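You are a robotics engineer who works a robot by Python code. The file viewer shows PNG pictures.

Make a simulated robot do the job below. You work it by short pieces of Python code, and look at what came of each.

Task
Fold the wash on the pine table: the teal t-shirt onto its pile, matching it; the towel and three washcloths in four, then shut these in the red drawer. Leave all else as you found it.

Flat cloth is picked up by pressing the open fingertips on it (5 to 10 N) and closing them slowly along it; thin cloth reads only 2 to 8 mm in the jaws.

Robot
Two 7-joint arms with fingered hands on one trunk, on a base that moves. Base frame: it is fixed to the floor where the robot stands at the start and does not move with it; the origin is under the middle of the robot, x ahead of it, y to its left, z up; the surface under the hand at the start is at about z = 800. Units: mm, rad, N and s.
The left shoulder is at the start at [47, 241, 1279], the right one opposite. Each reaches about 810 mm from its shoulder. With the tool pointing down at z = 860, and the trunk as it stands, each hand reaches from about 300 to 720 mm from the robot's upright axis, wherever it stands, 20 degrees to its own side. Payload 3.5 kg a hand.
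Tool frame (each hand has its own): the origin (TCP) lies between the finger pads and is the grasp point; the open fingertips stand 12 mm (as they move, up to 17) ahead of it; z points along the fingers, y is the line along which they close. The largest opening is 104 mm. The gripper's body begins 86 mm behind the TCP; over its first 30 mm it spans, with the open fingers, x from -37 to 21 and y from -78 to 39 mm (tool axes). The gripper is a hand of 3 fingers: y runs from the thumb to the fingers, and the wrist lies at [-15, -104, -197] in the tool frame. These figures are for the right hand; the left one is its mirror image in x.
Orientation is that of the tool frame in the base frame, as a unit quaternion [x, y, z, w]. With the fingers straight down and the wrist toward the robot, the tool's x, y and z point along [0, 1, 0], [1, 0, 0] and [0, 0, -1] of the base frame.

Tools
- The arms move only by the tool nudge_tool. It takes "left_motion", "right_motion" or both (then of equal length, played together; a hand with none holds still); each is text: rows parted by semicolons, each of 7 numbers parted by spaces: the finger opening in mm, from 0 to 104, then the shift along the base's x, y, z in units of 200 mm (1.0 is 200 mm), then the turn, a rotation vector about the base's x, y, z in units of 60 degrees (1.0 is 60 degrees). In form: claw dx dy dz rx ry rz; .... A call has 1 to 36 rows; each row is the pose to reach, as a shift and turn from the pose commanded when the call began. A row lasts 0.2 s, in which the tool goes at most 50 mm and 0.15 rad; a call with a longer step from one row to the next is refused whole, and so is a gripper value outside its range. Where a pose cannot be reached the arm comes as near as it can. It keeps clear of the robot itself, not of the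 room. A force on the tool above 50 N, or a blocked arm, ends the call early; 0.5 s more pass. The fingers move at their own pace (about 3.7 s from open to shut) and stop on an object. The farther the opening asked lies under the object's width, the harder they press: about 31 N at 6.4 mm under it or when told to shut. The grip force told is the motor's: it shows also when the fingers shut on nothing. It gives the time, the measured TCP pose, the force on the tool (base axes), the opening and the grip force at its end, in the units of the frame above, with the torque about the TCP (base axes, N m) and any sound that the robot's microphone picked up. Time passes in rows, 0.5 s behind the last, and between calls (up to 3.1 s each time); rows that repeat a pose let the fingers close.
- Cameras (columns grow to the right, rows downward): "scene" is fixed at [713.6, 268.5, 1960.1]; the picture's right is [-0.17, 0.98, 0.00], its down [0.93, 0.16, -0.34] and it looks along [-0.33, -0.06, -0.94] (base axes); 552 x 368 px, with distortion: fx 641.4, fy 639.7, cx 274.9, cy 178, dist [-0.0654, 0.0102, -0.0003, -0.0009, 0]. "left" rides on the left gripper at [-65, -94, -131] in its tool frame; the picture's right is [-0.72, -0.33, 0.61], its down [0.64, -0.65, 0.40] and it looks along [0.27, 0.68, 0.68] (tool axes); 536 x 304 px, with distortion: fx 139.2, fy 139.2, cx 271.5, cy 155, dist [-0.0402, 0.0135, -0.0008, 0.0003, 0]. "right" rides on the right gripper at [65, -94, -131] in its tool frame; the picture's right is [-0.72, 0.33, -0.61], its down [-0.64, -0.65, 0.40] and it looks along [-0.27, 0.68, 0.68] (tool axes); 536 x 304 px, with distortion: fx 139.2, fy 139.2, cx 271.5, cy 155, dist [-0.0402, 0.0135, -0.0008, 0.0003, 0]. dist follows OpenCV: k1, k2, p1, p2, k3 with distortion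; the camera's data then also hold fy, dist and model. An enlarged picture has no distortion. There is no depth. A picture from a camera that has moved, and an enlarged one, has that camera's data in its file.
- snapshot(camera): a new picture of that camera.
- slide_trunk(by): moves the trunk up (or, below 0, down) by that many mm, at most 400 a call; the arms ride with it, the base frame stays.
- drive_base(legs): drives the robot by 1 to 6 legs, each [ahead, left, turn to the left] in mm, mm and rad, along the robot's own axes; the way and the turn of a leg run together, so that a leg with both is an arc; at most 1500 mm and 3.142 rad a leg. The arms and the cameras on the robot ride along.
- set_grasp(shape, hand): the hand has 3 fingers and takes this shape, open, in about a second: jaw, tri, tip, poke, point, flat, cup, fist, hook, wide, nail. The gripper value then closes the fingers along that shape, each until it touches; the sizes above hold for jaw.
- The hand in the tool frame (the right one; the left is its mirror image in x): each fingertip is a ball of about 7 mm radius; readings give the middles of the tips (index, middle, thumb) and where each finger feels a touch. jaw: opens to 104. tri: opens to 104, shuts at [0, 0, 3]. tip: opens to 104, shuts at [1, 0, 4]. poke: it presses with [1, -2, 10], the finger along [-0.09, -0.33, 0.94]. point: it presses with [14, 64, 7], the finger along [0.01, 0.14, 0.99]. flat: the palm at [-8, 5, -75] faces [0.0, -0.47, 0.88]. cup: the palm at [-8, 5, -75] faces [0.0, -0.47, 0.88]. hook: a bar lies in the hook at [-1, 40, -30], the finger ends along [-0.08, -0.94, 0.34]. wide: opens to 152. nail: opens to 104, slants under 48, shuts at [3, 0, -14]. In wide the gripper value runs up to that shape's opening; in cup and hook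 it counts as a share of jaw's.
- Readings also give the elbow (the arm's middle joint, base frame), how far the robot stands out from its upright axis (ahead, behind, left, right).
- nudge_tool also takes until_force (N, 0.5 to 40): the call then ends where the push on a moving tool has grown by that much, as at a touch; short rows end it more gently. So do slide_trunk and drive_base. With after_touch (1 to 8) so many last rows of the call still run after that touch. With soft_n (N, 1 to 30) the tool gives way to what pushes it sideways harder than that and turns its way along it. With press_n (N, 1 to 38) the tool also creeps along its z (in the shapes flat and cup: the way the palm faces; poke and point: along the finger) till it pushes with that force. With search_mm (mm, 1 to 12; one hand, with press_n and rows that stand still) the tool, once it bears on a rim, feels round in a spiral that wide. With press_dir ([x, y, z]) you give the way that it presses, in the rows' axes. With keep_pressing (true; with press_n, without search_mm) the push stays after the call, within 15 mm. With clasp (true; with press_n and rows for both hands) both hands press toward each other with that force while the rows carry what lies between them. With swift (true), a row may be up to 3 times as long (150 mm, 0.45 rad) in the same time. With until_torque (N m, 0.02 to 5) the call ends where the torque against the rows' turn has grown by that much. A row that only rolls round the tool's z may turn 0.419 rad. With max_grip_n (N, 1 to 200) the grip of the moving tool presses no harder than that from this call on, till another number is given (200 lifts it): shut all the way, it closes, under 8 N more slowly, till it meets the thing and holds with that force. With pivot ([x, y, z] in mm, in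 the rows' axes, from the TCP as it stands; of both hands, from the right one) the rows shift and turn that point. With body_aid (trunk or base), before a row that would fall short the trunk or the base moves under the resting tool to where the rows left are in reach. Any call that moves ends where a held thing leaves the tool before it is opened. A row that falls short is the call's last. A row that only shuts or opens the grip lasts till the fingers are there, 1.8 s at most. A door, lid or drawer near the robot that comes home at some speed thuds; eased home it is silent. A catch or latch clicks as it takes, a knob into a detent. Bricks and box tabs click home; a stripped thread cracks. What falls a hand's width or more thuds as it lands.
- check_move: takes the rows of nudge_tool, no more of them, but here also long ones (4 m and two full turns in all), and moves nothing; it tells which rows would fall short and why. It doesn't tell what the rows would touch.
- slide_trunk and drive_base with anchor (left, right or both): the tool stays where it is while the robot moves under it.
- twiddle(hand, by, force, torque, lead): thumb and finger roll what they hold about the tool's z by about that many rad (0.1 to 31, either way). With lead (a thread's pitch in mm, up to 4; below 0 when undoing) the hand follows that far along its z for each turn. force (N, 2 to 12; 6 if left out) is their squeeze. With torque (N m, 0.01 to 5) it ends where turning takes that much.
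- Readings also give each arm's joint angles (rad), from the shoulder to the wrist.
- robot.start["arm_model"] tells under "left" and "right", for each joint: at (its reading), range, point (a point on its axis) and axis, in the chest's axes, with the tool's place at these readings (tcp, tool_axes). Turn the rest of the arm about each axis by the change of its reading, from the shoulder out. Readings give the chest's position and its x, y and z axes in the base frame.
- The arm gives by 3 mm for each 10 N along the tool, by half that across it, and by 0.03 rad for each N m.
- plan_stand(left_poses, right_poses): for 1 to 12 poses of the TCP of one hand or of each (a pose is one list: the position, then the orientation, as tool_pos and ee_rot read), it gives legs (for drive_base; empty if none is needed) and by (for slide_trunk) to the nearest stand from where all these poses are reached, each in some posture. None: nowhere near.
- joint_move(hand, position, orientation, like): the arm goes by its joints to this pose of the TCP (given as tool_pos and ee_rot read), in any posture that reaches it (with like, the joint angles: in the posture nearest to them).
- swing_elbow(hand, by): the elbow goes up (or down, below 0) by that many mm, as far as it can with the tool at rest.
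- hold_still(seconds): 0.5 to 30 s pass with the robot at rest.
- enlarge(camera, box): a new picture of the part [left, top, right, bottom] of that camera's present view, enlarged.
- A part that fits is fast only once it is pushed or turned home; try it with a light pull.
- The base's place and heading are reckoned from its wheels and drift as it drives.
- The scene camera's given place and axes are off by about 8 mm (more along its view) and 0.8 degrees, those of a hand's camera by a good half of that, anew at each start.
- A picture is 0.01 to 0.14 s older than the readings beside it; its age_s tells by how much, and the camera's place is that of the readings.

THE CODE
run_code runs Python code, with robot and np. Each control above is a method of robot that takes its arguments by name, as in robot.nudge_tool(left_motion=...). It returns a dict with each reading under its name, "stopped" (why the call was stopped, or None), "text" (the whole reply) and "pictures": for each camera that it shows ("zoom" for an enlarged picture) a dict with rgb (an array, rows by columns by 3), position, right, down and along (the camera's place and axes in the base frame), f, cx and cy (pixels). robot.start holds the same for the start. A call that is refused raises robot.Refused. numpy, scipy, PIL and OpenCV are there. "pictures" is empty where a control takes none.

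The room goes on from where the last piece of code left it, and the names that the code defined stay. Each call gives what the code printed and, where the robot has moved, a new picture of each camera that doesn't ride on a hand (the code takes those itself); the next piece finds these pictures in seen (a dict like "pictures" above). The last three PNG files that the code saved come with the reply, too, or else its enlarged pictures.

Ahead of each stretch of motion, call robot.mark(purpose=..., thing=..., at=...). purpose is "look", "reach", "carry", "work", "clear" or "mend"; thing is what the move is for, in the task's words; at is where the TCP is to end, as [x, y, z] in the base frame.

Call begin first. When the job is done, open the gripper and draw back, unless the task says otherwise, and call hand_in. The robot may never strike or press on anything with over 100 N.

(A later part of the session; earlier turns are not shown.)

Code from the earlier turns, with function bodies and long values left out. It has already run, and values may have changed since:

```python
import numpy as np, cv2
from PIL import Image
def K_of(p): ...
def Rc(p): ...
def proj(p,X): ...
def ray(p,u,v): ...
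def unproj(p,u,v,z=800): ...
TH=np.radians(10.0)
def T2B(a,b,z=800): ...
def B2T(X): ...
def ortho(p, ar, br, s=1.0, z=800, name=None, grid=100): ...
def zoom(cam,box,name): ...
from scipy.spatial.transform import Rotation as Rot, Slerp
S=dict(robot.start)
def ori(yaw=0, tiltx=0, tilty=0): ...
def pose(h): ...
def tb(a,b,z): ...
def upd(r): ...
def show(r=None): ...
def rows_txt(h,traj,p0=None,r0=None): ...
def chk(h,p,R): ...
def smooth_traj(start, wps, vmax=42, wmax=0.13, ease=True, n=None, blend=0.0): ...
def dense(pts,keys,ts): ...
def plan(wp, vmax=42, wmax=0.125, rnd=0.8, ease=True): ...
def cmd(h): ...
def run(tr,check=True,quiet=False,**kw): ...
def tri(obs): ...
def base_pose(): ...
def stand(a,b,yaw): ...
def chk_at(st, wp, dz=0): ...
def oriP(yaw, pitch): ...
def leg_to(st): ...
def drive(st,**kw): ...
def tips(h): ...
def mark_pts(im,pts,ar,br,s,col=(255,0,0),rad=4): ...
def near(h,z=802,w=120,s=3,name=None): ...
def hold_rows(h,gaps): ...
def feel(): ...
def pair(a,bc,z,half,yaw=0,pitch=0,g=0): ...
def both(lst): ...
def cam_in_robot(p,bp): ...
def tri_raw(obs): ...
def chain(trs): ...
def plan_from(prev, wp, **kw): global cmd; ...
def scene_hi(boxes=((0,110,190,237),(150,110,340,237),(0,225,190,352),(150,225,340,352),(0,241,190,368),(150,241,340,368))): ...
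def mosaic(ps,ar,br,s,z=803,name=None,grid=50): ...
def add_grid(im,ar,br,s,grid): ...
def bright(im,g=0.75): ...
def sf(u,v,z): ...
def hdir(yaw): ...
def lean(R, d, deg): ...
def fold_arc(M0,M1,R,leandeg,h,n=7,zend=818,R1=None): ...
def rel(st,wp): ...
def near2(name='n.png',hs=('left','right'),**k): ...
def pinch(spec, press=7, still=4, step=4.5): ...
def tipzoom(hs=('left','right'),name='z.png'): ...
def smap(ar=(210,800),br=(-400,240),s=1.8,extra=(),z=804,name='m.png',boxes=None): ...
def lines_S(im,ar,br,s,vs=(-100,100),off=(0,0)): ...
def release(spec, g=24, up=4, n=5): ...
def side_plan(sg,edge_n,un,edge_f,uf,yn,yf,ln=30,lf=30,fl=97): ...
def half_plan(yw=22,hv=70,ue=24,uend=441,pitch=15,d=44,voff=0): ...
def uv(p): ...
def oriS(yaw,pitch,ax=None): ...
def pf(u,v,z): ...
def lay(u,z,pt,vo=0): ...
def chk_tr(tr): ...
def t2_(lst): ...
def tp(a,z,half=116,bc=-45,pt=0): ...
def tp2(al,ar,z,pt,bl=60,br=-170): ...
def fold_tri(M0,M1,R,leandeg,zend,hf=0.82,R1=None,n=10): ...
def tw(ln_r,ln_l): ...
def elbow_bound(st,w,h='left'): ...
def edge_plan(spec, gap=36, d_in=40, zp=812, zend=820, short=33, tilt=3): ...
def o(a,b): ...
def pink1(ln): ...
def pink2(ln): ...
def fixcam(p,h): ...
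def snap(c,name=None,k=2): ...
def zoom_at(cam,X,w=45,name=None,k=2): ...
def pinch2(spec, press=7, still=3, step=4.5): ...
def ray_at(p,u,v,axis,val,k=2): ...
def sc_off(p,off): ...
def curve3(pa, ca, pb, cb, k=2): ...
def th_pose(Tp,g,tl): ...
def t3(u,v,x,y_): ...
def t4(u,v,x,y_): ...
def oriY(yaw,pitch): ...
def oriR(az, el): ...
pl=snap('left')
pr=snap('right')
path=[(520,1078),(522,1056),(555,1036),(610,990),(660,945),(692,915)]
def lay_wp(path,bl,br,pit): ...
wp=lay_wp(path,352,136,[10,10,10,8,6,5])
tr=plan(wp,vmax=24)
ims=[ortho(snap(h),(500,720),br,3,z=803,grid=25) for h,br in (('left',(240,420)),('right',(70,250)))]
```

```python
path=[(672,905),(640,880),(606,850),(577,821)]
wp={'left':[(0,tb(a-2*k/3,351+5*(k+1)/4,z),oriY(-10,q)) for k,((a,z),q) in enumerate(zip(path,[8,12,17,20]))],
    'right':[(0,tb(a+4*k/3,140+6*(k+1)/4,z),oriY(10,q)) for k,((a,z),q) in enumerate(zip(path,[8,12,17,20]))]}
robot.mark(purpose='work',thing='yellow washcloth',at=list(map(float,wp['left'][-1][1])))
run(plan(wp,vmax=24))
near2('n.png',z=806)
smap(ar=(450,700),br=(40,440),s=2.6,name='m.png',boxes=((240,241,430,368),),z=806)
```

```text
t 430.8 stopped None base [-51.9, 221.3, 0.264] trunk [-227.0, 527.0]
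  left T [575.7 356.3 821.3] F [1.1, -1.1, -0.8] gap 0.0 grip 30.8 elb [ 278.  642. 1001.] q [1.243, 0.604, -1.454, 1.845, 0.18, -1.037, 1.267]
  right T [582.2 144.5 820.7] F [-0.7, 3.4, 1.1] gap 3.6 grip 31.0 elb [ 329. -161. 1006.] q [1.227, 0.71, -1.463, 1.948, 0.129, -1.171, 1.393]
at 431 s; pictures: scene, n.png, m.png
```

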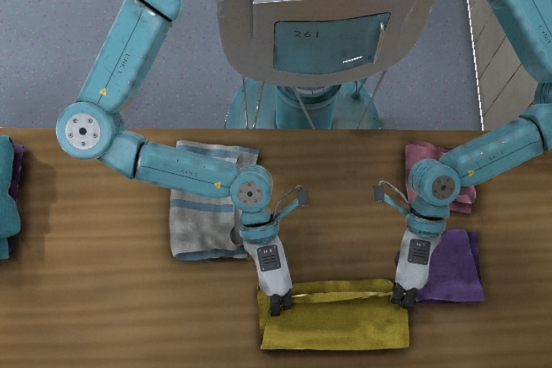

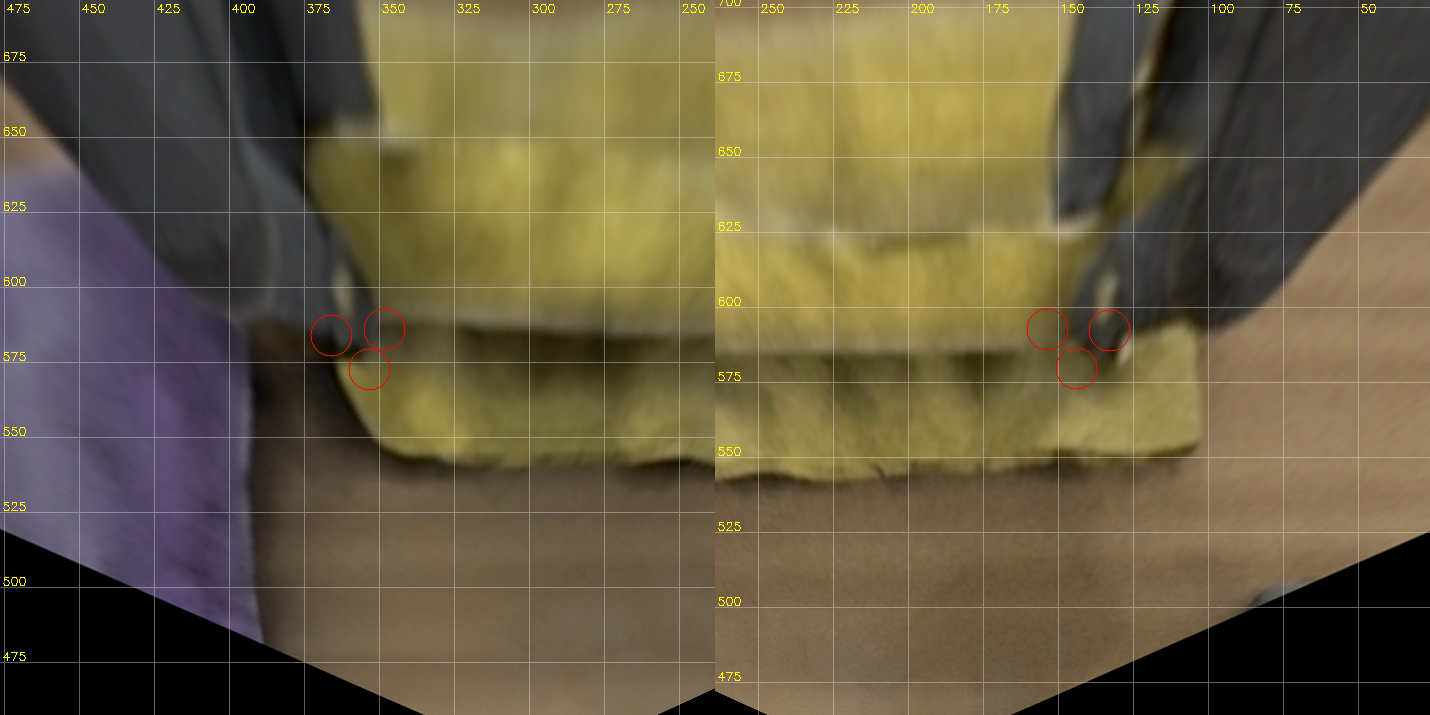

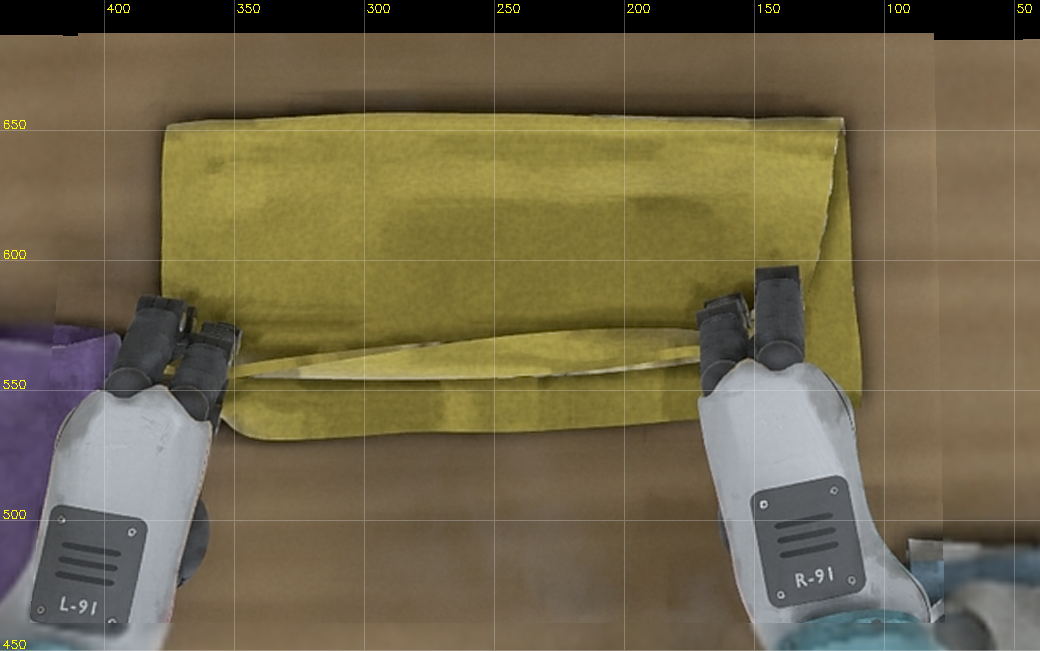

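```python
for st in [base_pose(),stand(0,150,0),stand(-5,130,-3),stand(0,180,-5)]:
    w2=edge_plan({'left':((607,108),(609,368),-88,24,-84)},gap=48,d_in=50,zend=826,short=34,tilt=8)['left']
    w2[2]=(0,w2[2][1],lean(w2[2][2],tb(0,-1,0),9))
    print(np.round(B2T(st[0])),round(np.degrees(st[1]-TH)),chk_at(st,{'left':w2})[:160])
w3=edge_plan({'right':((607,108),(609,368),88,15)},gap=48,d_in=50,zend=826,short=34,tilt=8)['right']
print(chk_at(base_pose(),{'right':w3})[:200])
```

```text
[-13. 227.   0.] 5 left hand would fall short: row 1, 2, 3, 4, 5 (row 1: joint 2 at its end (1 is at the shoulder); short by 30.0 mm and 0.175 rad; another posture of the arm reac
[ -0. 150.   0.] 0 every row is in reach
[ -5. 130.   0.] -3 every row is in reach
[  0. 180.   0.] -5 every row is in reach
right hand would fall short: row 12, 13 (row 12: the arm is stretched; short by 3.0 mm and 0.0 rad; the last pose is in reach with the trunk moved by -150.0 mm; with body_aid the robot looks for a pla
at 431 s; pictures: scene
```

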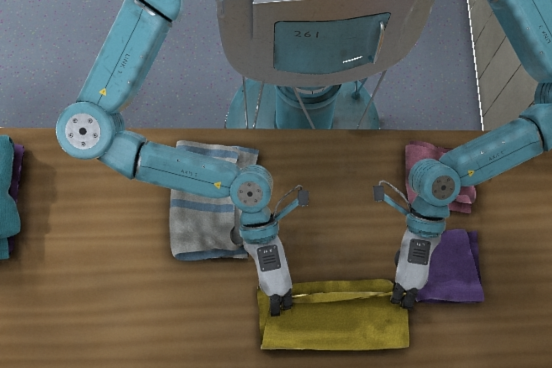

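```python
st=stand(-5,175,-5)
w2=edge_plan({'left':((607,108),(609,368),-88,24,-84)},gap=48,d_in=50,zend=826,short=34,tilt=8)['left']
w2c=list(w2); w2c[2]=(0,w2[2][1],lean(w2[2][2],tb(0,-1,0),9))
print(chk_at(st,{'left':w2c}))
t1=release({h:tb(-3,0,0) for h in ('left','right')},g=24,up=6,n=5)
pl,Rl=pose('left'); pr,Rr=pose('right')
pre=rel(st,{'left':[(48,w2[0][1]+[0,0,12],w2[0][2])],'right':[(35,tb(470,-150,935),ori(5))]})
print({h:np.round(B2T(v[0][1])) for h,v in pre.items()})
wp={'left':[(28,pl+tb(-14,0,45),Rl),(38,tb(575,320,895),ori(-40)),pre['left'][0]],
    'right':[(28,pr+tb(-14,0,45),Rr),(34,tb(540,50,915),ori(14)),pre['right'][0]]}
robot.mark(purpose='clear',thing='yellow washcloth',at=list(map(float,wp['left'][0][1])))
t2=plan_from(t1,wp,vmax=38)
run(chain([t1,t2]))
smap(ar=(450,700),br=(40,440),s=2.6,name='m.png',boxes=((240,241,430,368),),z=806)
robot.mark(purpose='reach',thing='yellow washcloth',at=list(map(float,w2[0][1])))
drive(st)
near2('n.png',hs=('left',),z=805)
```

```text
every row is in reach
{'left': array([598., 287., 879.]), 'right': array([512.,  -9., 935.])}
t 434.9 stopped None base [-52.0, 221.3, 0.264] trunk [-227.0, 527.0]
  left T [597.9 287.5 878.3] F [-0.7, -0.5, -0.2] gap 47.5 grip 0.0 elb [ 358.  512. 1088.] q [1.613, 0.133, -1.398, 0.887, 1.696, -1.211, -0.761]
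  right T [511.9 -10.2 934.6] F [-0.6, 1.4, -0.3] gap 33.3 grip 0.0 elb [ 243. -271. 1108.] q [1.524, 1.255, -1.286, 2.189, 1.089, -1.19, 0.815]
t 436.2 stopped None base [-29.7, 172.1, 0.086] trunk [-227.0, 527.0]
  left T [606.3 128.3 878.4] F [-0.7, -0.7, 0.1] gap 47.5 grip 0.0 elb [ 409.  392. 1088.] q [1.613, 0.133, -1.398, 0.89, 1.695, -1.21, -0.757]
  right T [ 469.3 -149.8  934.7] F [-0.2, 1.0, 0.0] gap 33.3 grip 0.1 elb [ 159. -359. 1108.] q [1.524, 1.251, -1.286, 2.19, 1.086, -1.196, 0.817]
  base T [  0.6 174.6   0. ] -5.07
at 436 s; pictures: scene, m.png, n.png
```

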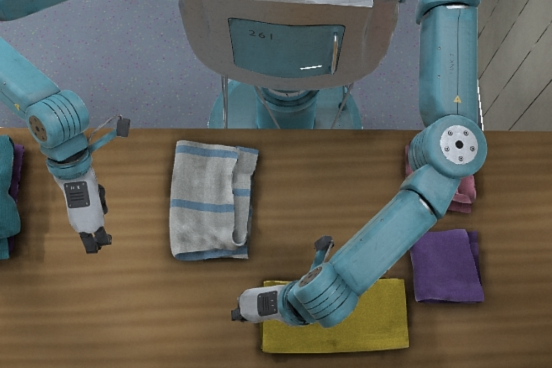

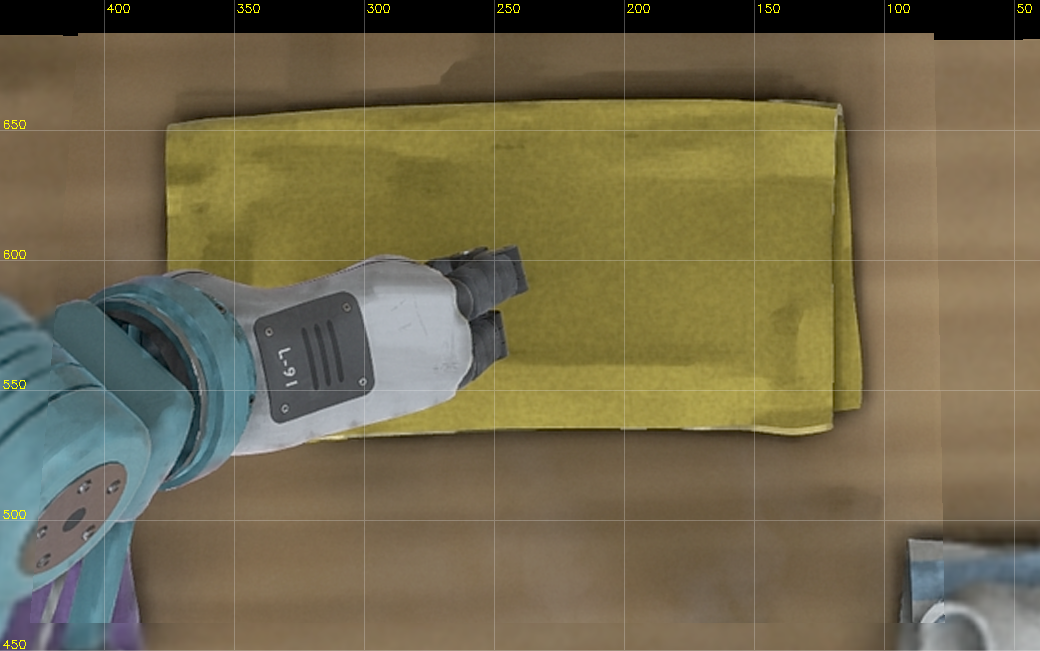

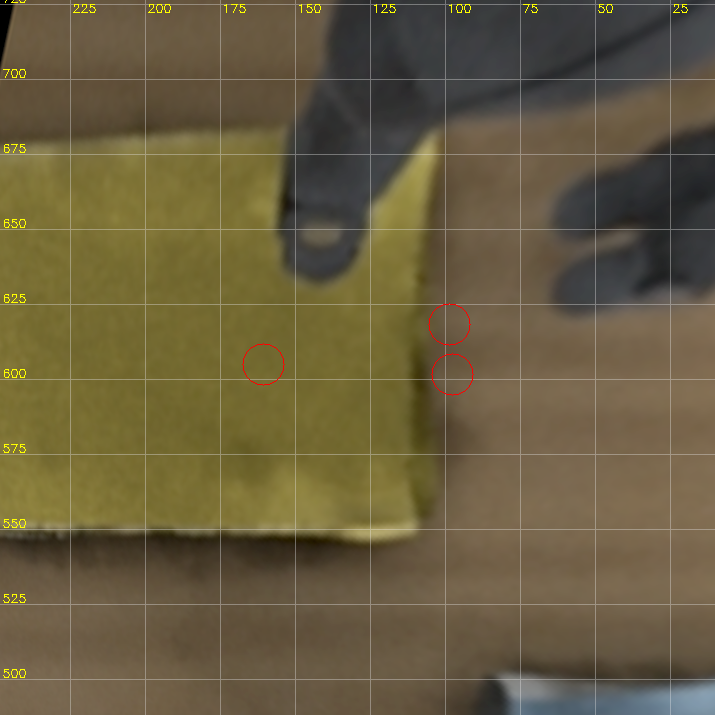

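```python
w2=edge_plan({'left':((611,104),(609,370),-88,24,-84)},gap=52,d_in=54,zend=826,short=38,tilt=5)['left']
robot.mark(purpose='reach',thing='yellow washcloth',at=list(map(float,w2[2][1])))
run(plan({'left':[(52,w2[1][1]+[0,0,7],w2[1][2])]},vmax=22),quiet=True)
print(np.round([B2T(t) for t in tips('left')],1))
pinch2({'left':(52,w2[2][1]-w2[1][1],6)},press=10)
tipzoom(('left',))
zs=zoom_at('scene',tb(600,200,820),w=85,name='s.png')
```

```text
[[605.   92.3 811.9]
 [622.5  92.5 811.4]
 [609.2 158.8 818.4]]
t 441.3 stopped None base [-29.6, 171.9, 0.086] trunk [-227.0, 527.0]
  left T [609.5 148.3 812.2] F [0.1, -4.1, 10.3] gap 11.9 grip 31.1 elb [ 403.  387. 1056.] q [1.503, 0.117, -1.4, 0.799, 1.632, -1.166, -0.86]
  right T [ 468.9 -150.1  935.2] F [-0.4, 1.3, 0.0] gap 33.3 grip 0.1 elb [ 159. -360. 1108.] q [1.524, 1.251, -1.286, 2.19, 1.086, -1.196, 0.817]
    left [[599.0, 136.9, 808.2], [620.8, 135.9, 806.9], [608.6, 154.1, 813.9]] [0.1, -0.07, 0.02]
at 441 s; pictures: scene, z.png, s.png
```

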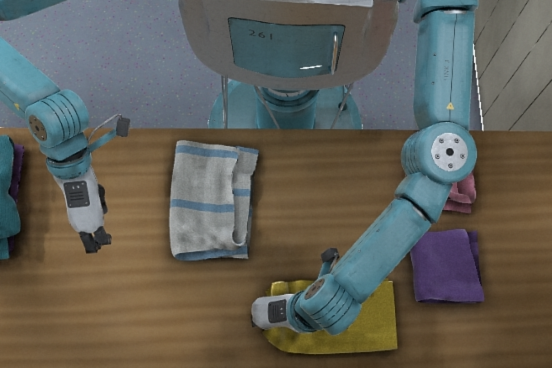

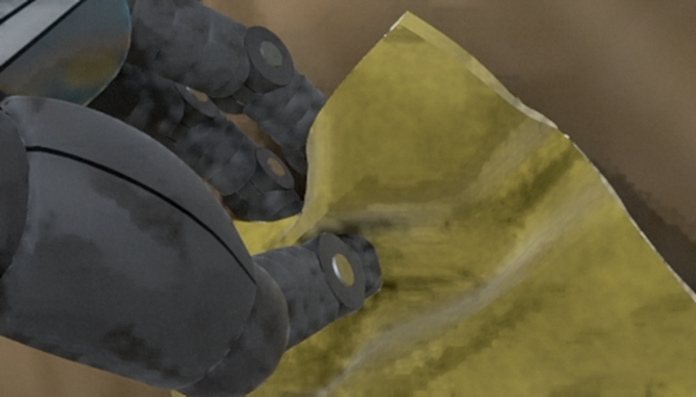

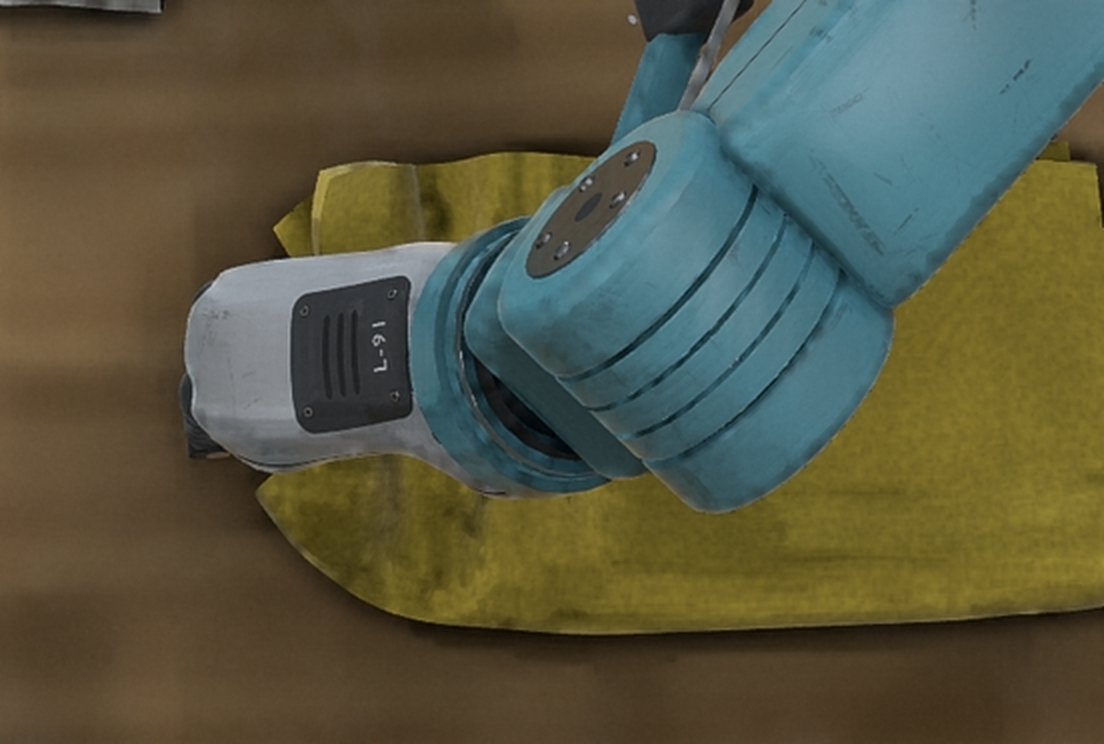

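```python
p,R=pose('left')
fw=fold_tri(p,tb(613,314,828),R,26+11,828,R1=Rot.from_euler('z',np.radians(5))*R)
robot.mark(purpose='work',thing='yellow washcloth',at=list(map(float,fw[-1][1])))
run(plan({'left':fw},vmax=24))
near2('n.png',hs=('left',),z=810)
zs=zoom_at('scene',tb(600,280,820),w=75,name='s.png')
snap('left','l.png')
```

```text
t 443.9 stopped None base [-29.6, 171.9, 0.086] trunk [-227.0, 527.0]
  left T [612.6 316.8 823.5] F [1.7, -1.7, 1.6] gap 8.6 grip 30.4 elb [349. 540. 999.] q [1.175, 0.611, -0.941, 0.88, 2.157, -1.265, -1.45]
  right T [ 469.3 -150.   935.2] F [-1.0, 1.6, 0.2] gap 33.3 grip 0.0 elb [ 159. -360. 1108.] q [1.525, 1.251, -1.286, 2.19, 1.086, -1.196, 0.817]
at 444 s; pictures: scene, n.png, s.png, l.png
```

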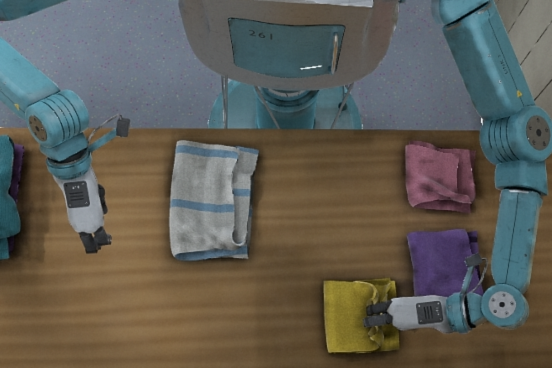

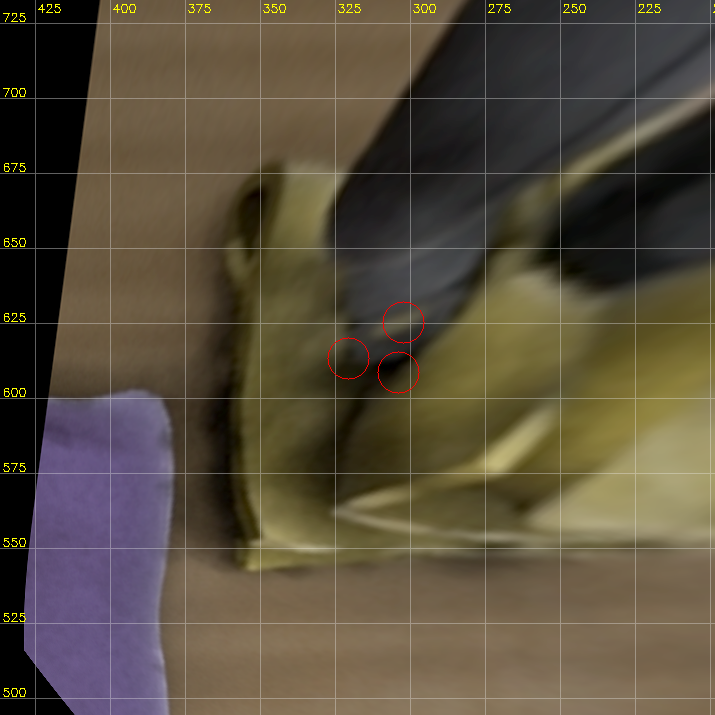

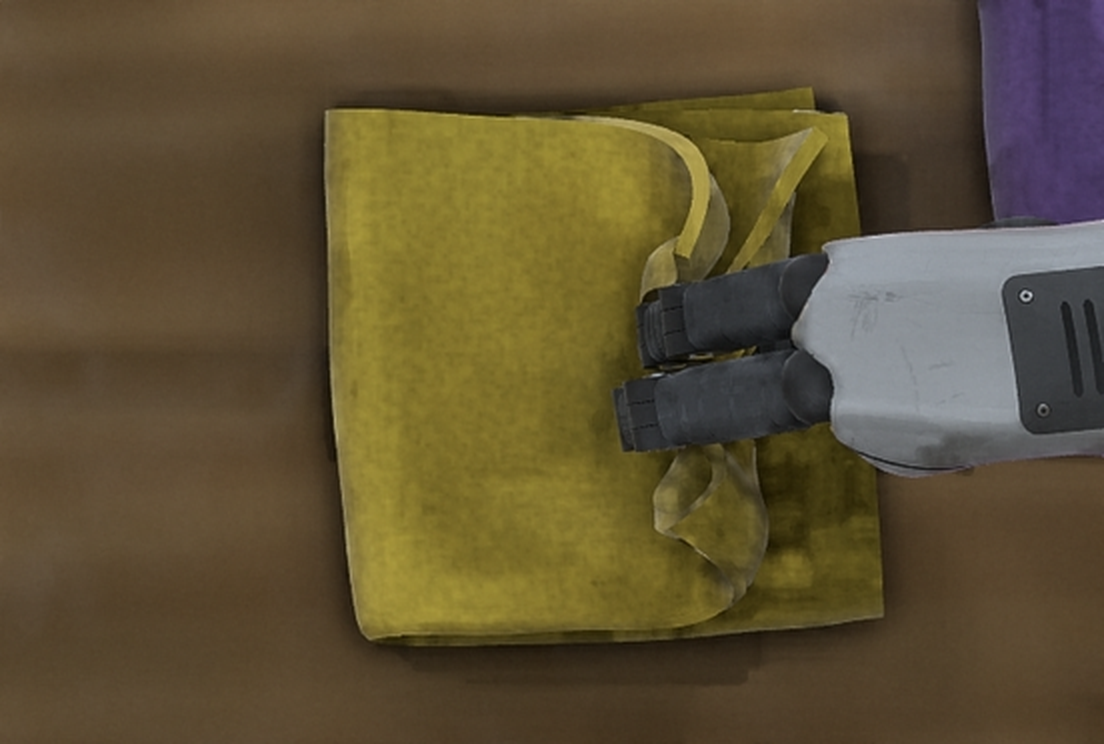

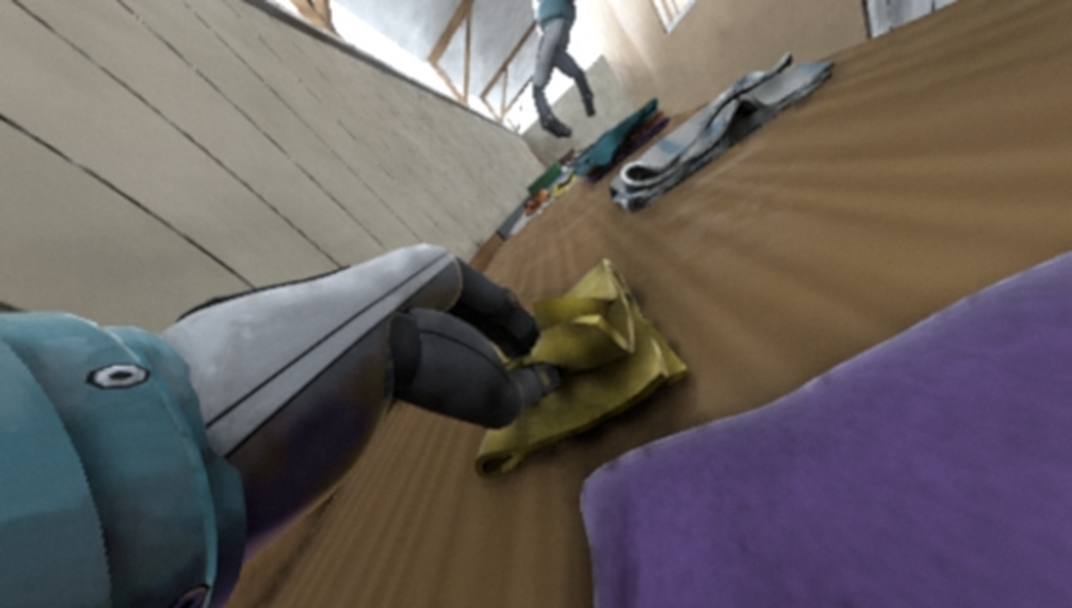

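```python
p,R=pose('left')
robot.mark(purpose='clear',thing='yellow washcloth',at=list(map(float,p+tb(-20,70,90))))
t1=release({'left':tb(0,10,0)},g=26,up=7,n=5)
t2=plan_from(t1,{'left':[(30,p+tb(0,40,15),R),(34,p+tb(0,60,34),R),(36,p+tb(-25,80,95),lean(ori(-55),tb(0,1,0),8))]},vmax=24)
run(chain([t1,t2]))
zs=zoom_at('scene',tb(600,280,820),w=75,name='s.png')
zl=zoom_at('left',tb(610,290,815),w=70,name='l.png')
```

```text
t 447.1 stopped None base [-29.6, 171.9, 0.086] trunk [-227.0, 527.0]
  left T [588.2 398.  917.5] F [1.0, -0.1, -0.8] gap 35.3 grip 0.1 elb [ 291.  643. 1072.] q [1.339, 1.065, -1.077, 1.6, 1.751, -1.019, -0.443]
  right T [ 469.4 -149.7  935. ] F [-0.8, 0.8, 0.7] gap 33.3 grip 0.0 elb [ 159. -360. 1109.] q [1.524, 1.251, -1.286, 2.19, 1.084, -1.196, 0.817]
at 447 s; pictures: scene, s.png, l.png
```

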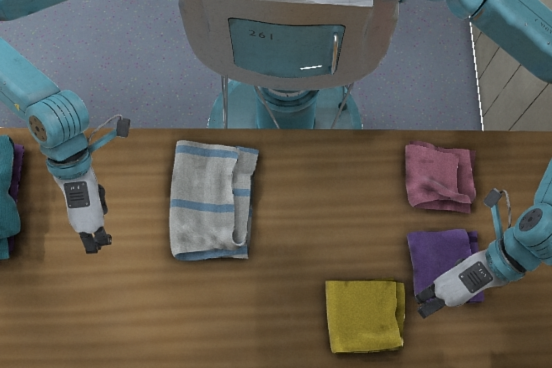

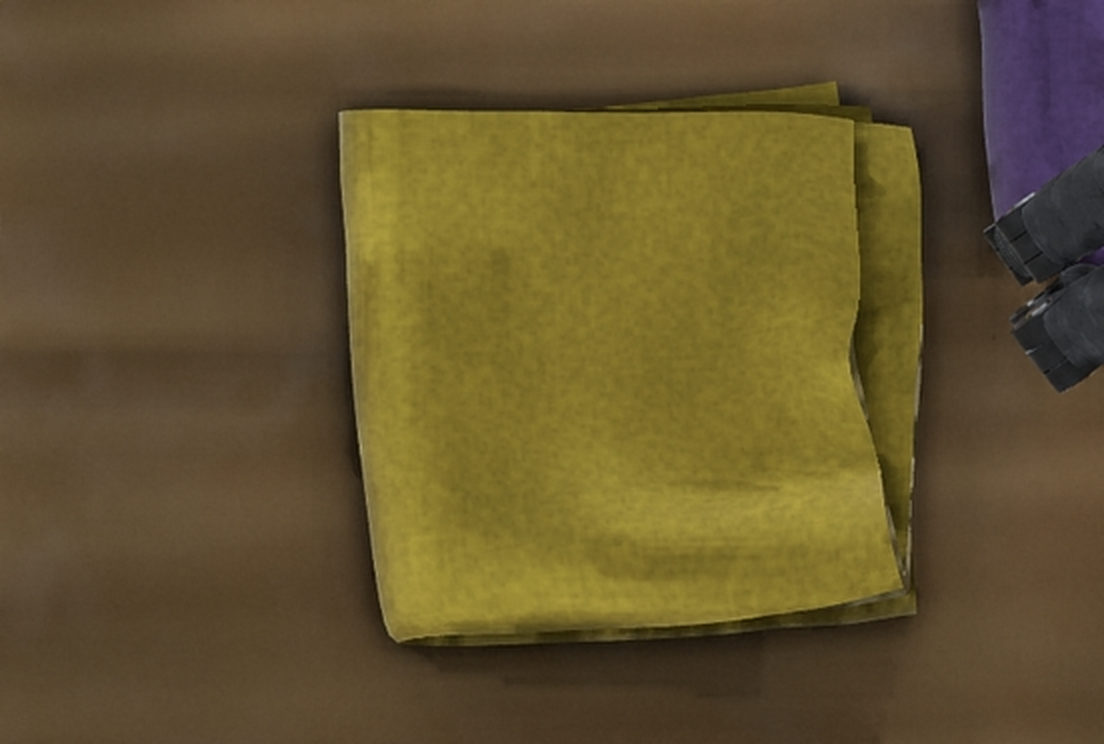

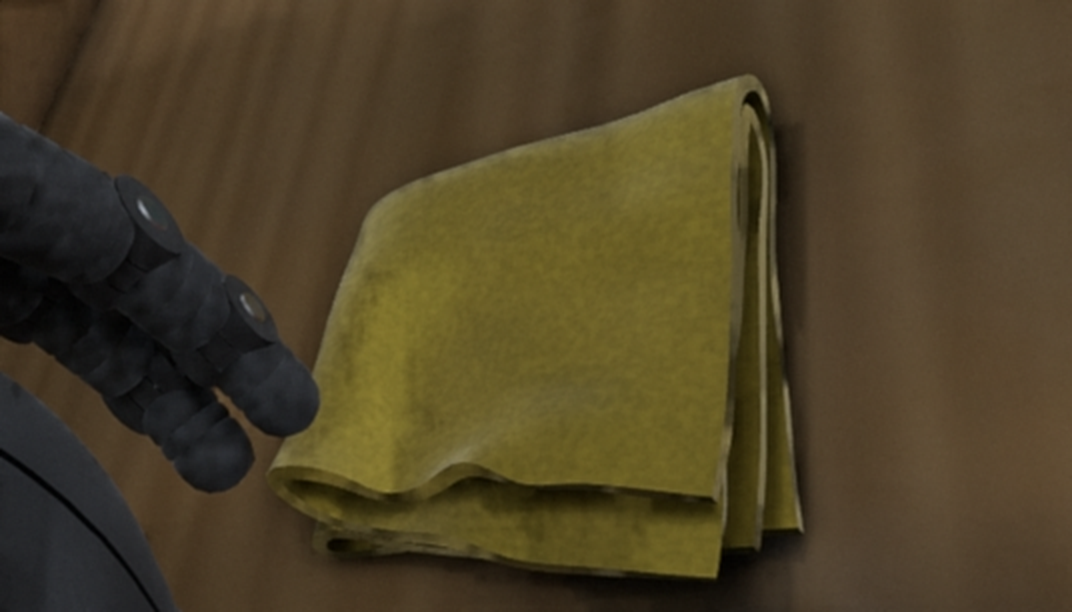

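```python
zs=zoom_at('scene',tb(385,20,815),w=100,name='s.png')
smap(ar=(210,700),br=(-120,600),s=1.7,name='m.png',z=812,boxes=((150,110,340,237),(150,200,340,327),(300,110,490,237),(300,241,490,368)))
Image.fromarray(bright(np.hstack([snap('left')['rgb'],snap('right')['rgb']]))).resize((1608,456),Image.LANCZOS).save('l.png')
print(S['stands out'],S['chest position'])
```

```text
[620.0, 240.0, 560.0, 590.0] [37.9, 178.3, 1133.6]
at 447 s; pictures: s.png, m.png, l.png
```

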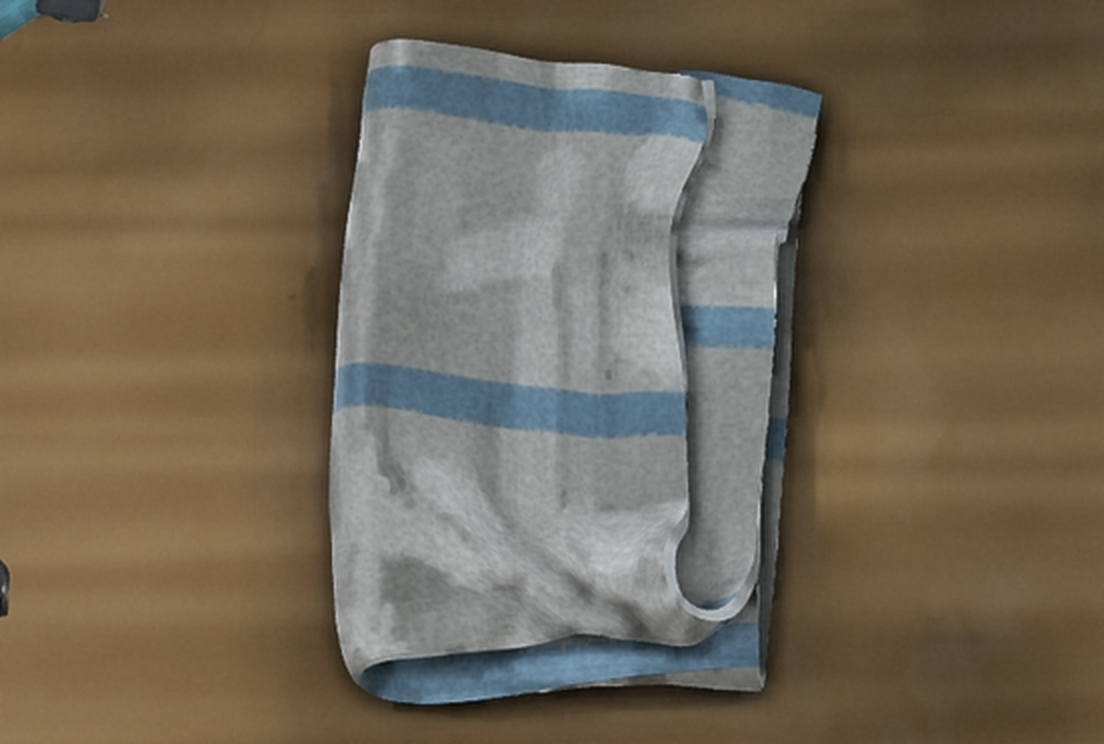

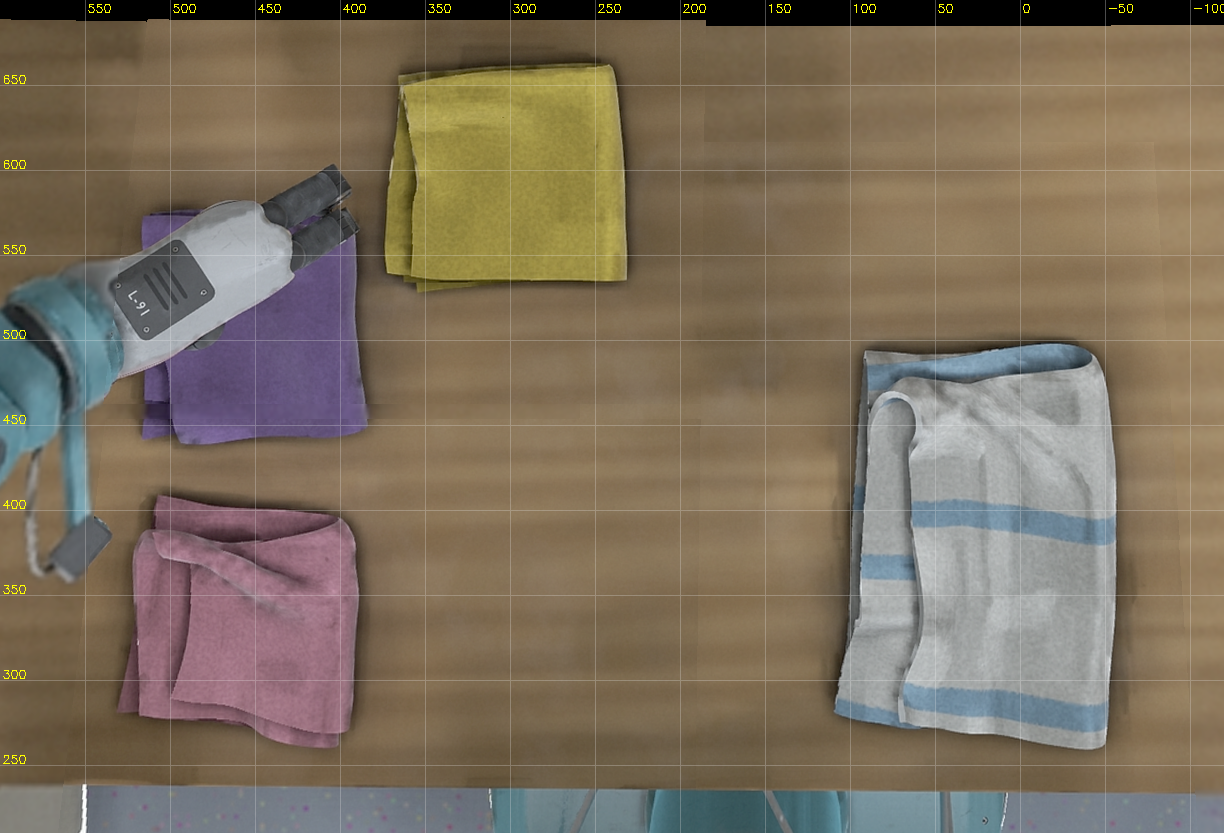

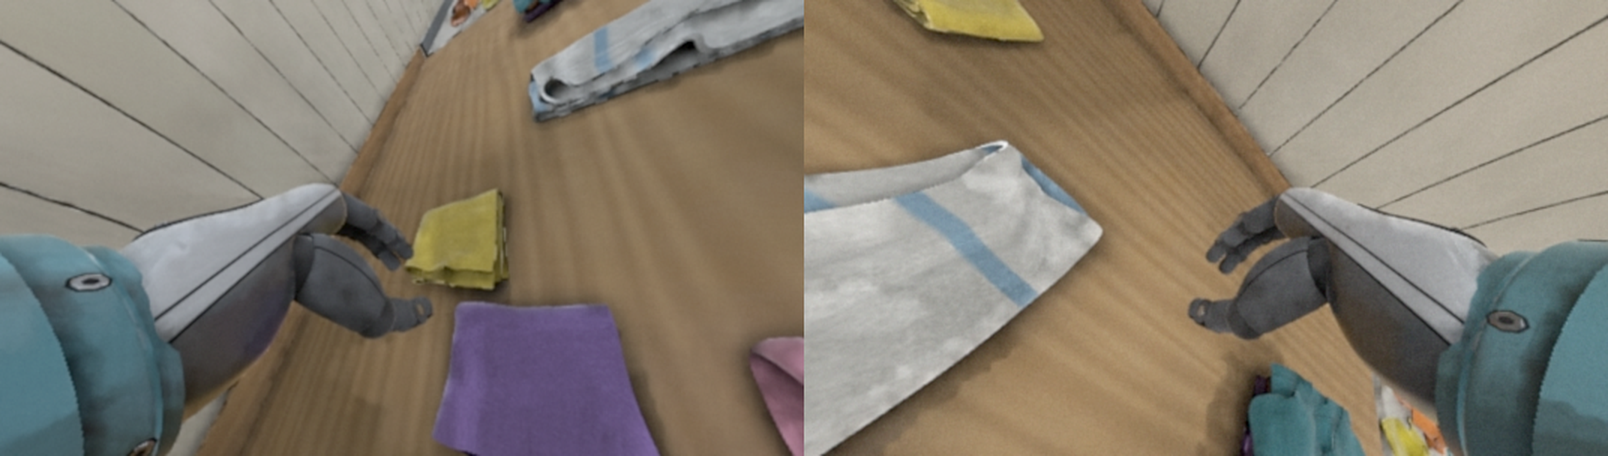

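```python
def short(t): return 'ok' if 'every row' in t else t.replace('left hand would fall short: ','')[:110]
pull=[(30,tb(300,485,900),oriY(0,30)),(30,tb(150,485,860),oriY(0,40)),(30,tb(170,485,730),oriY(0,45)),(30,tb(244,485,674),oriY(0,45)),(0,tb(150,485,674),oriY(0,40)),(0,tb(50,485,674),oriY(0,30)),(0,tb(-50,485,674),oriY(0,20))]
def pickp(a,b,yw=-90): return [(50,tb(a,b-20,900),oriY(yw,-8)),(50,tb(a,b,815),oriY(yw,-12)),(0,tb(a,b+60,990),oriY(yw,0))]
def placep(b): return [(0,tb(200,b,990),oriY(-20,0)),(0,tb(60,b,900),oriY(0,5)),(0,tb(50,b,770),oriY(0,5)),(0,tb(180,b,645),oriY(0,10))]
for s in [(-40,-10,10),(-60,-10,20),(-100,-10,10),(-120,0,20)]:
    st=stand(*s); print(s)
    print('  pull',short(chk_at(st,{'left':pull})),elbow_bound(st,pull))
    for nm,a,b in (('towel',385,-20),('pink',345,425),('purple',525,425),('yellow',615,268)):
        print('  ',nm,short(chk_at(st,{'left':pickp(a,b)})))
    for b in (340,480,660): print('   place',b,short(chk_at(st,{'left':placep(b)})),elbow_bound(st,placep(b)))
```

```text
(-40, -10, 10)
  pull ok 541
   towel ok
   pink ok
   purple row 2, 3 (row 2: the arm is stretched; short by 75.0 mm and 0.07 rad; no clear posture reaches the last pose f
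   yellow row 1, 2, 3 (row 1: the arm is stretched; short by 46.0 mm and 0.227 rad; no clear posture reaches the last po
   place 340 row 1, 2, 3, 4 (row 1: joint 4 at its end (1 is at the shoulder); short by 60.0 mm and 0.07 rad; another postu 546
   place 480 ok 544
   place 660 ok 710
(-60, -10, 20)
  pull ok 546
   towel ok
   pink ok
   purple row 1, 2, 3 (row 1: the arm is stretched; short by 50.0 mm and 0.349 rad; no clear posture reaches the last po
   yellow row 1, 2, 3 (row 1: the arm is stretched; short by 120.0 mm and 0.419 rad; no clear posture reaches the last p
   place 340 row 1, 2, 3, 4 (row 1: joint 4 at its end (1 is at the shoulder); short by 8.0 mm and 0.0 rad; another posture 549
   place 480 ok 547
   place 660 ok 710
(-100, -10, 10)
  pull ok 541
   towel ok
   pink ok
   purple row 1, 2, 3 (row 1: the arm is stretched; short by 42.0 mm and 0.297 rad; no clear posture reaches the last po
   yellow row 1, 2, 3 (row 1: the arm is stretched; short by 99.0 mm and 0.384 rad; no clear posture reaches the last po
   place 340 row 1, 2, 3, 4 (row 1: joint 4 at its end (1 is at the shoulder); short by 9.0 mm and 0.017 rad; another postu 544
   place 480 ok 543
   place 660 ok 710
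(-120, 0, 20)
  pull ok 560
   towel row 2 (row 2: joint 2 at its end (1 is at the shoulder); short by 54.0 mm and 0.052 rad; another posture of th
   pink row 3 (row 3: the arm is stretched; short by 7.0 mm and 0.017 rad; the last pose is in reach with the trunk mo
   purple row 1, 2, 3 (row 1: the arm is stretched; short by 97.0 mm and 0.489 rad; no clear posture reaches the last po
   yellow row 1, 2, 3 (row 1: the arm is stretched; short by 178.0 mm and 0.524 rad; no clear posture reaches the last p
   place 340 row 2, 3, 4 (row 2: joint 4 at its end (1 is at the shoulder); short by 134.0 mm and 0.279 rad; another postur 560
   place 480 ok 557
   place 660 ok 710
at 447 s; pictures: scene
```

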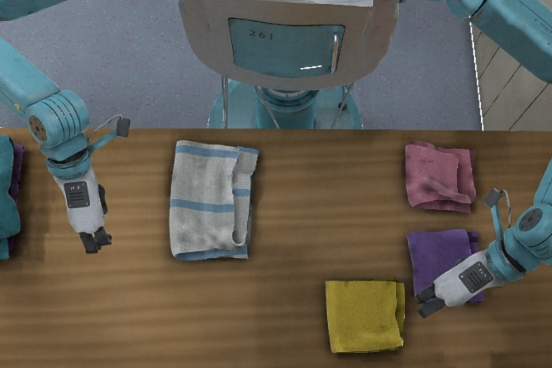

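```python
def pickp(a,b,yw=-90): return [(50,tb(a,b-20,880),oriY(yw,-5)),(50,tb(a,b,815),oriY(yw,-10)),(0,tb(a-30,b+50,980),oriY(yw,0))]
def placeq(b,yw=0): return [(0,tb(250,max(b,480),990),oriY(-30,0)),(0,tb(80,max(b,450),880),oriY(yw,5)),(0,tb(60,b,765),oriY(yw,5)),(0,tb(180,b,645),oriY(yw,10))]
def placer(b): return [(0,tb(250,520,990),oriY(-80,0)),(0,tb(125,b+120,880),oriY(-90,0)),(0,tb(120,b+120,765),oriY(-90,0)),(0,tb(120,b,645),oriY(-90,-5))]
for s in [(0,0,0),(0,10,-5),(0,10,5)]:
    st=stand(*s); print(s)
    print('  pull',short(chk_at(st,{'left':pull})),elbow_bound(st,pull))
    for nm,a,b,yw in (('towel',385,-20,-90),('pink',345,425,-90),('purple',525,425,-90),('purple',525,425,-70),('yellow',615,268,-90),('yellow',615,268,-70)):
        print('  ',nm,yw,short(chk_at(st,{'left':pickp(a,b,yw)})))
    for b in (300,425,615): print('   place',b,short(chk_at(st,{'left':placeq(b)})),elbow_bound(st,placeq(b)))
    for b in (275,390): print('   placer',b,short(chk_at(st,{'left':placer(b)})),elbow_bound(st,placer(b)))
```

```text
(0, 0, 0)
  pull ok 541
   towel -90 ok
   pink -90 ok
   purple -90 ok
   purple -70 ok
   yellow -90 ok
   yellow -70 ok
   place 300 row 3, 4 (row 3: the arm would meet the robot's body; short by 166.0 mm and 0.0 rad; another posture of the ar 545
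   place 425 row 3, 4 (row 3: the arm would meet the robot's body; short by 87.0 mm and 0.0 rad; another posture of the arm 545
   place 615 ok 680
   placer 275 ok 625
   placer 390 ok 625
(0, 10, -5)
  pull row 3 (row 3: joint 3, 6 at its end (1 is at the shoulder); short by 77.0 mm and 0.07 rad; another posture of  544
   towel -90 ok
   pink -90 ok
   purple -90 ok
   purple -70 ok
   yellow -90 ok
   yellow -70 ok
   place 300 row 3, 4 (row 3: the arm would meet the robot's body; short by 184.0 mm and 0.0 rad; another posture of the ar 545
   place 425 row 3, 4 (row 3: the arm would meet the robot's body; short by 111.0 mm and 0.0 rad; another posture of the ar 545
   place 615 ok 680
   placer 275 ok 625
   placer 390 ok 625
(0, 10, 5)
  pull ok 556
   towel -90 ok
   pink -90 ok
   purple -90 ok
   purple -70 ok
   yellow -90 ok
   yellow -70 ok
   place 300 row 3, 4 (row 3: joint 4 at its end (1 is at the shoulder); short by 171.0 mm and 0.0 rad; another posture of  553
   place 425 row 3 (row 3: the arm would meet the robot's body; short by 79.0 mm and 0.0 rad; another posture of the arm re 559
   place 615 ok 680
   placer 275 ok 625
   placer 390 ok 625
at 447 s; pictures: scene
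```

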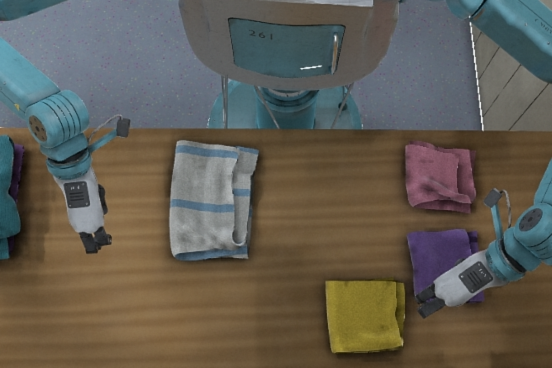

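```python
st=stand(-3,0,3)
hv=[(34,tb(140,485,875),oriY(0,40))]
pre=rel(st,{'left':hv})
print(np.round(B2T(pre['left'][0][1])),elbow_bound(base_pose(),pre['left']))
wp={'left':[(34,tb(380,540,935),oriY(-30,20)),pre['left'][0]]}
robot.mark(purpose='reach',thing='red drawer',at=list(map(float,tb(244,485,674))))
run(plan(wp,vmax=42))
drive(st)
hl1=snap('left','l.png')
```

```text
[210. 635. 875.] 698
left hand would fall short: row 9, 10, 11, 12 (row 9: joint 2, 5 at its end (1 is at the shoulder); short by 12.0 mm and 0.035 rad; another posture of the arm reaches the last pose; with body_aid the robot looks for a place from which the rows are in reach)
left fingertips at the last pose, as now bent (base frame): [[119.0, 656.0, 887.0], [119.0, 673.0, 888.0], [80.0, 661.0, 856.0]]
Traceback (most recent call last):
  File "code157", line 7, in <module>
    run(plan(wp,vmax=42))
    ~~~^^^^^^^^^^^^^^^^^^
  File "code5", line 42, in run
    if 'fall short' in c: print(c); raise RuntimeError('reach')
                                    ^^^^^^^^^^^^^^^^^^^^^^^^^^^
RuntimeError: reach
at 447 s; pictures: scene
```

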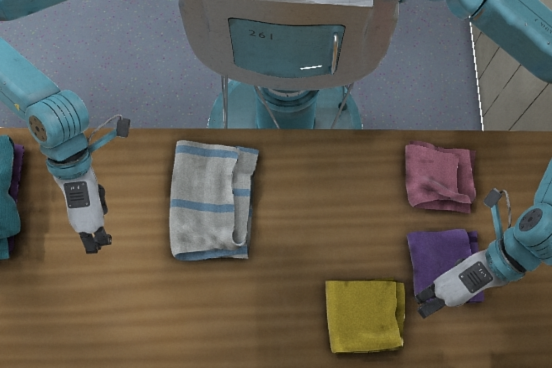

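```python
for j in robot.start['arm_model']['left'].get('joints',[]) if isinstance(robot.start['arm_model']['left'],dict) else []: print(j)
print({k:(v if k!='joints' else '') for k,v in robot.start['arm_model']['left'].items()})
def dense_chk(st,wps,h='left',vmax=48,wmax=0.145,n=36):
    w=rel(st,{h:wps}); tr=plan(w,vmax=vmax,wmax=wmax,ease=False)[h]
    if len(tr)>n: tr=[tr[int(round(i))] for i in np.linspace(0,len(tr)-1,n)]
    t=robot.check_move(**{h+'_motion':rows_txt(h,tr)})['text']
    return len(tr),short(t.split('\n')[0])
for pit in (0,15,25):
  for yw in (0,20,-20):
    wps=[(34,tb(330,480,935),oriY(yw-15,pit*.5)),(34,tb(140,485,875),oriY(yw,pit)),(30,tb(150,485,760),oriY(yw/2,35)),(30,tb(244,485,674),oriY(0,45)),(0,tb(100,485,674),oriY(0,35)),(0,tb(-40,485,674),oriY(0,20))]
    print(pit,yw,dense_chk(st,wps))
```

```text
{'at': [-0.46705, 0.58783, 0.14888, 2.48605, 0.36617, -1.27217, 0.39218], 'range': [[-1.15192, 2.96706], [-0.40143, 2.56563], [-2.56563, 2.56563], [0.03491, 2.51327], [-2.86234, 2.86234], [-2.00713, 2.00713], [-3.00197, 3.00197]], 'point': [[20.0, 173.5, 0.0], [20.0, 240.5, 0.0], [-13.9, 290.7, -67.2], [-66.6, 411.3, -234.8], [24.3, 391.4, -224.0], [186.7, 322.4, -155.4], [223.0, 322.4, -196.7]], 'axis': [[0.0, -1.0, 0.0], [0.8929, 0.0, -0.4502], [0.3747, -0.5545, 0.7431], [-0.1145, -0.823, -0.5564], [-0.8579, 0.3643, -0.3623], [-0.2862, -0.9245, -0.2518], [-0.6602, -0.0002, 0.7511]], 'slides': [False, False, False, False, False, False, False], 'tcp': [305.7, 307.3, -344.2], 'tool_axes': [[-0.0009, 1.0, -0.0005], [0.9972, 0.0009, 0.0752], [0.0752, -0.0004, -0.9972]]}
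0 0 (23, 'row 11, 12, 13, 14, 15, 16, 17, 18, 19, 20, 21, 22, 23 (row 11: joint 2, 5 at its end (1 is at the shoulder); ')
0 20 (24, 'row 10, 11 (row 10: joint 4 at its end (1 is at the shoulder); short by 46.0 mm and 0.07 rad; another posture ')
0 -20 (23, 'row 13, 14, 15, 16, 17, 18, 19, 20, 21, 22, 23 (row 13: joint 2, 5 at its end (1 is at the shoulder); short by')
15 0 (21, 'row 9, 10, 11, 12, 13, 14, 15, 16, 17, 18, 19, 20, 21 (row 9: joint 2, 5 at its end (1 is at the shoulder); sh')
15 20 (22, 'row 9, 10 (row 9: joint 4 at its end (1 is at the shoulder); short by 47.0 mm and 0.07 rad; another posture of')
15 -20 (22, 'row 11, 12, 13, 14, 15, 16, 17, 18, 19, 20, 21, 22 (row 11: joint 2, 5 at its end (1 is at the shoulder); shor')
25 0 (21, 'row 9, 10, 11, 12, 13, 14, 15, 16, 17, 18, 19, 20, 21 (row 9: joint 2, 5 at its end (1 is at the shoulder); sh')
25 20 (22, 'row 9, 10 (row 9: joint 4 at its end (1 is at the shoulder); short by 47.0 mm and 0.087 rad; another posture o')
25 -20 (21, 'row 10, 11, 12, 13, 14, 15, 16, 17, 18, 19, 20, 21 (row 10: joint 2, 5 at its end (1 is at the shoulder); shor')
at 447 s; pictures: scene
```

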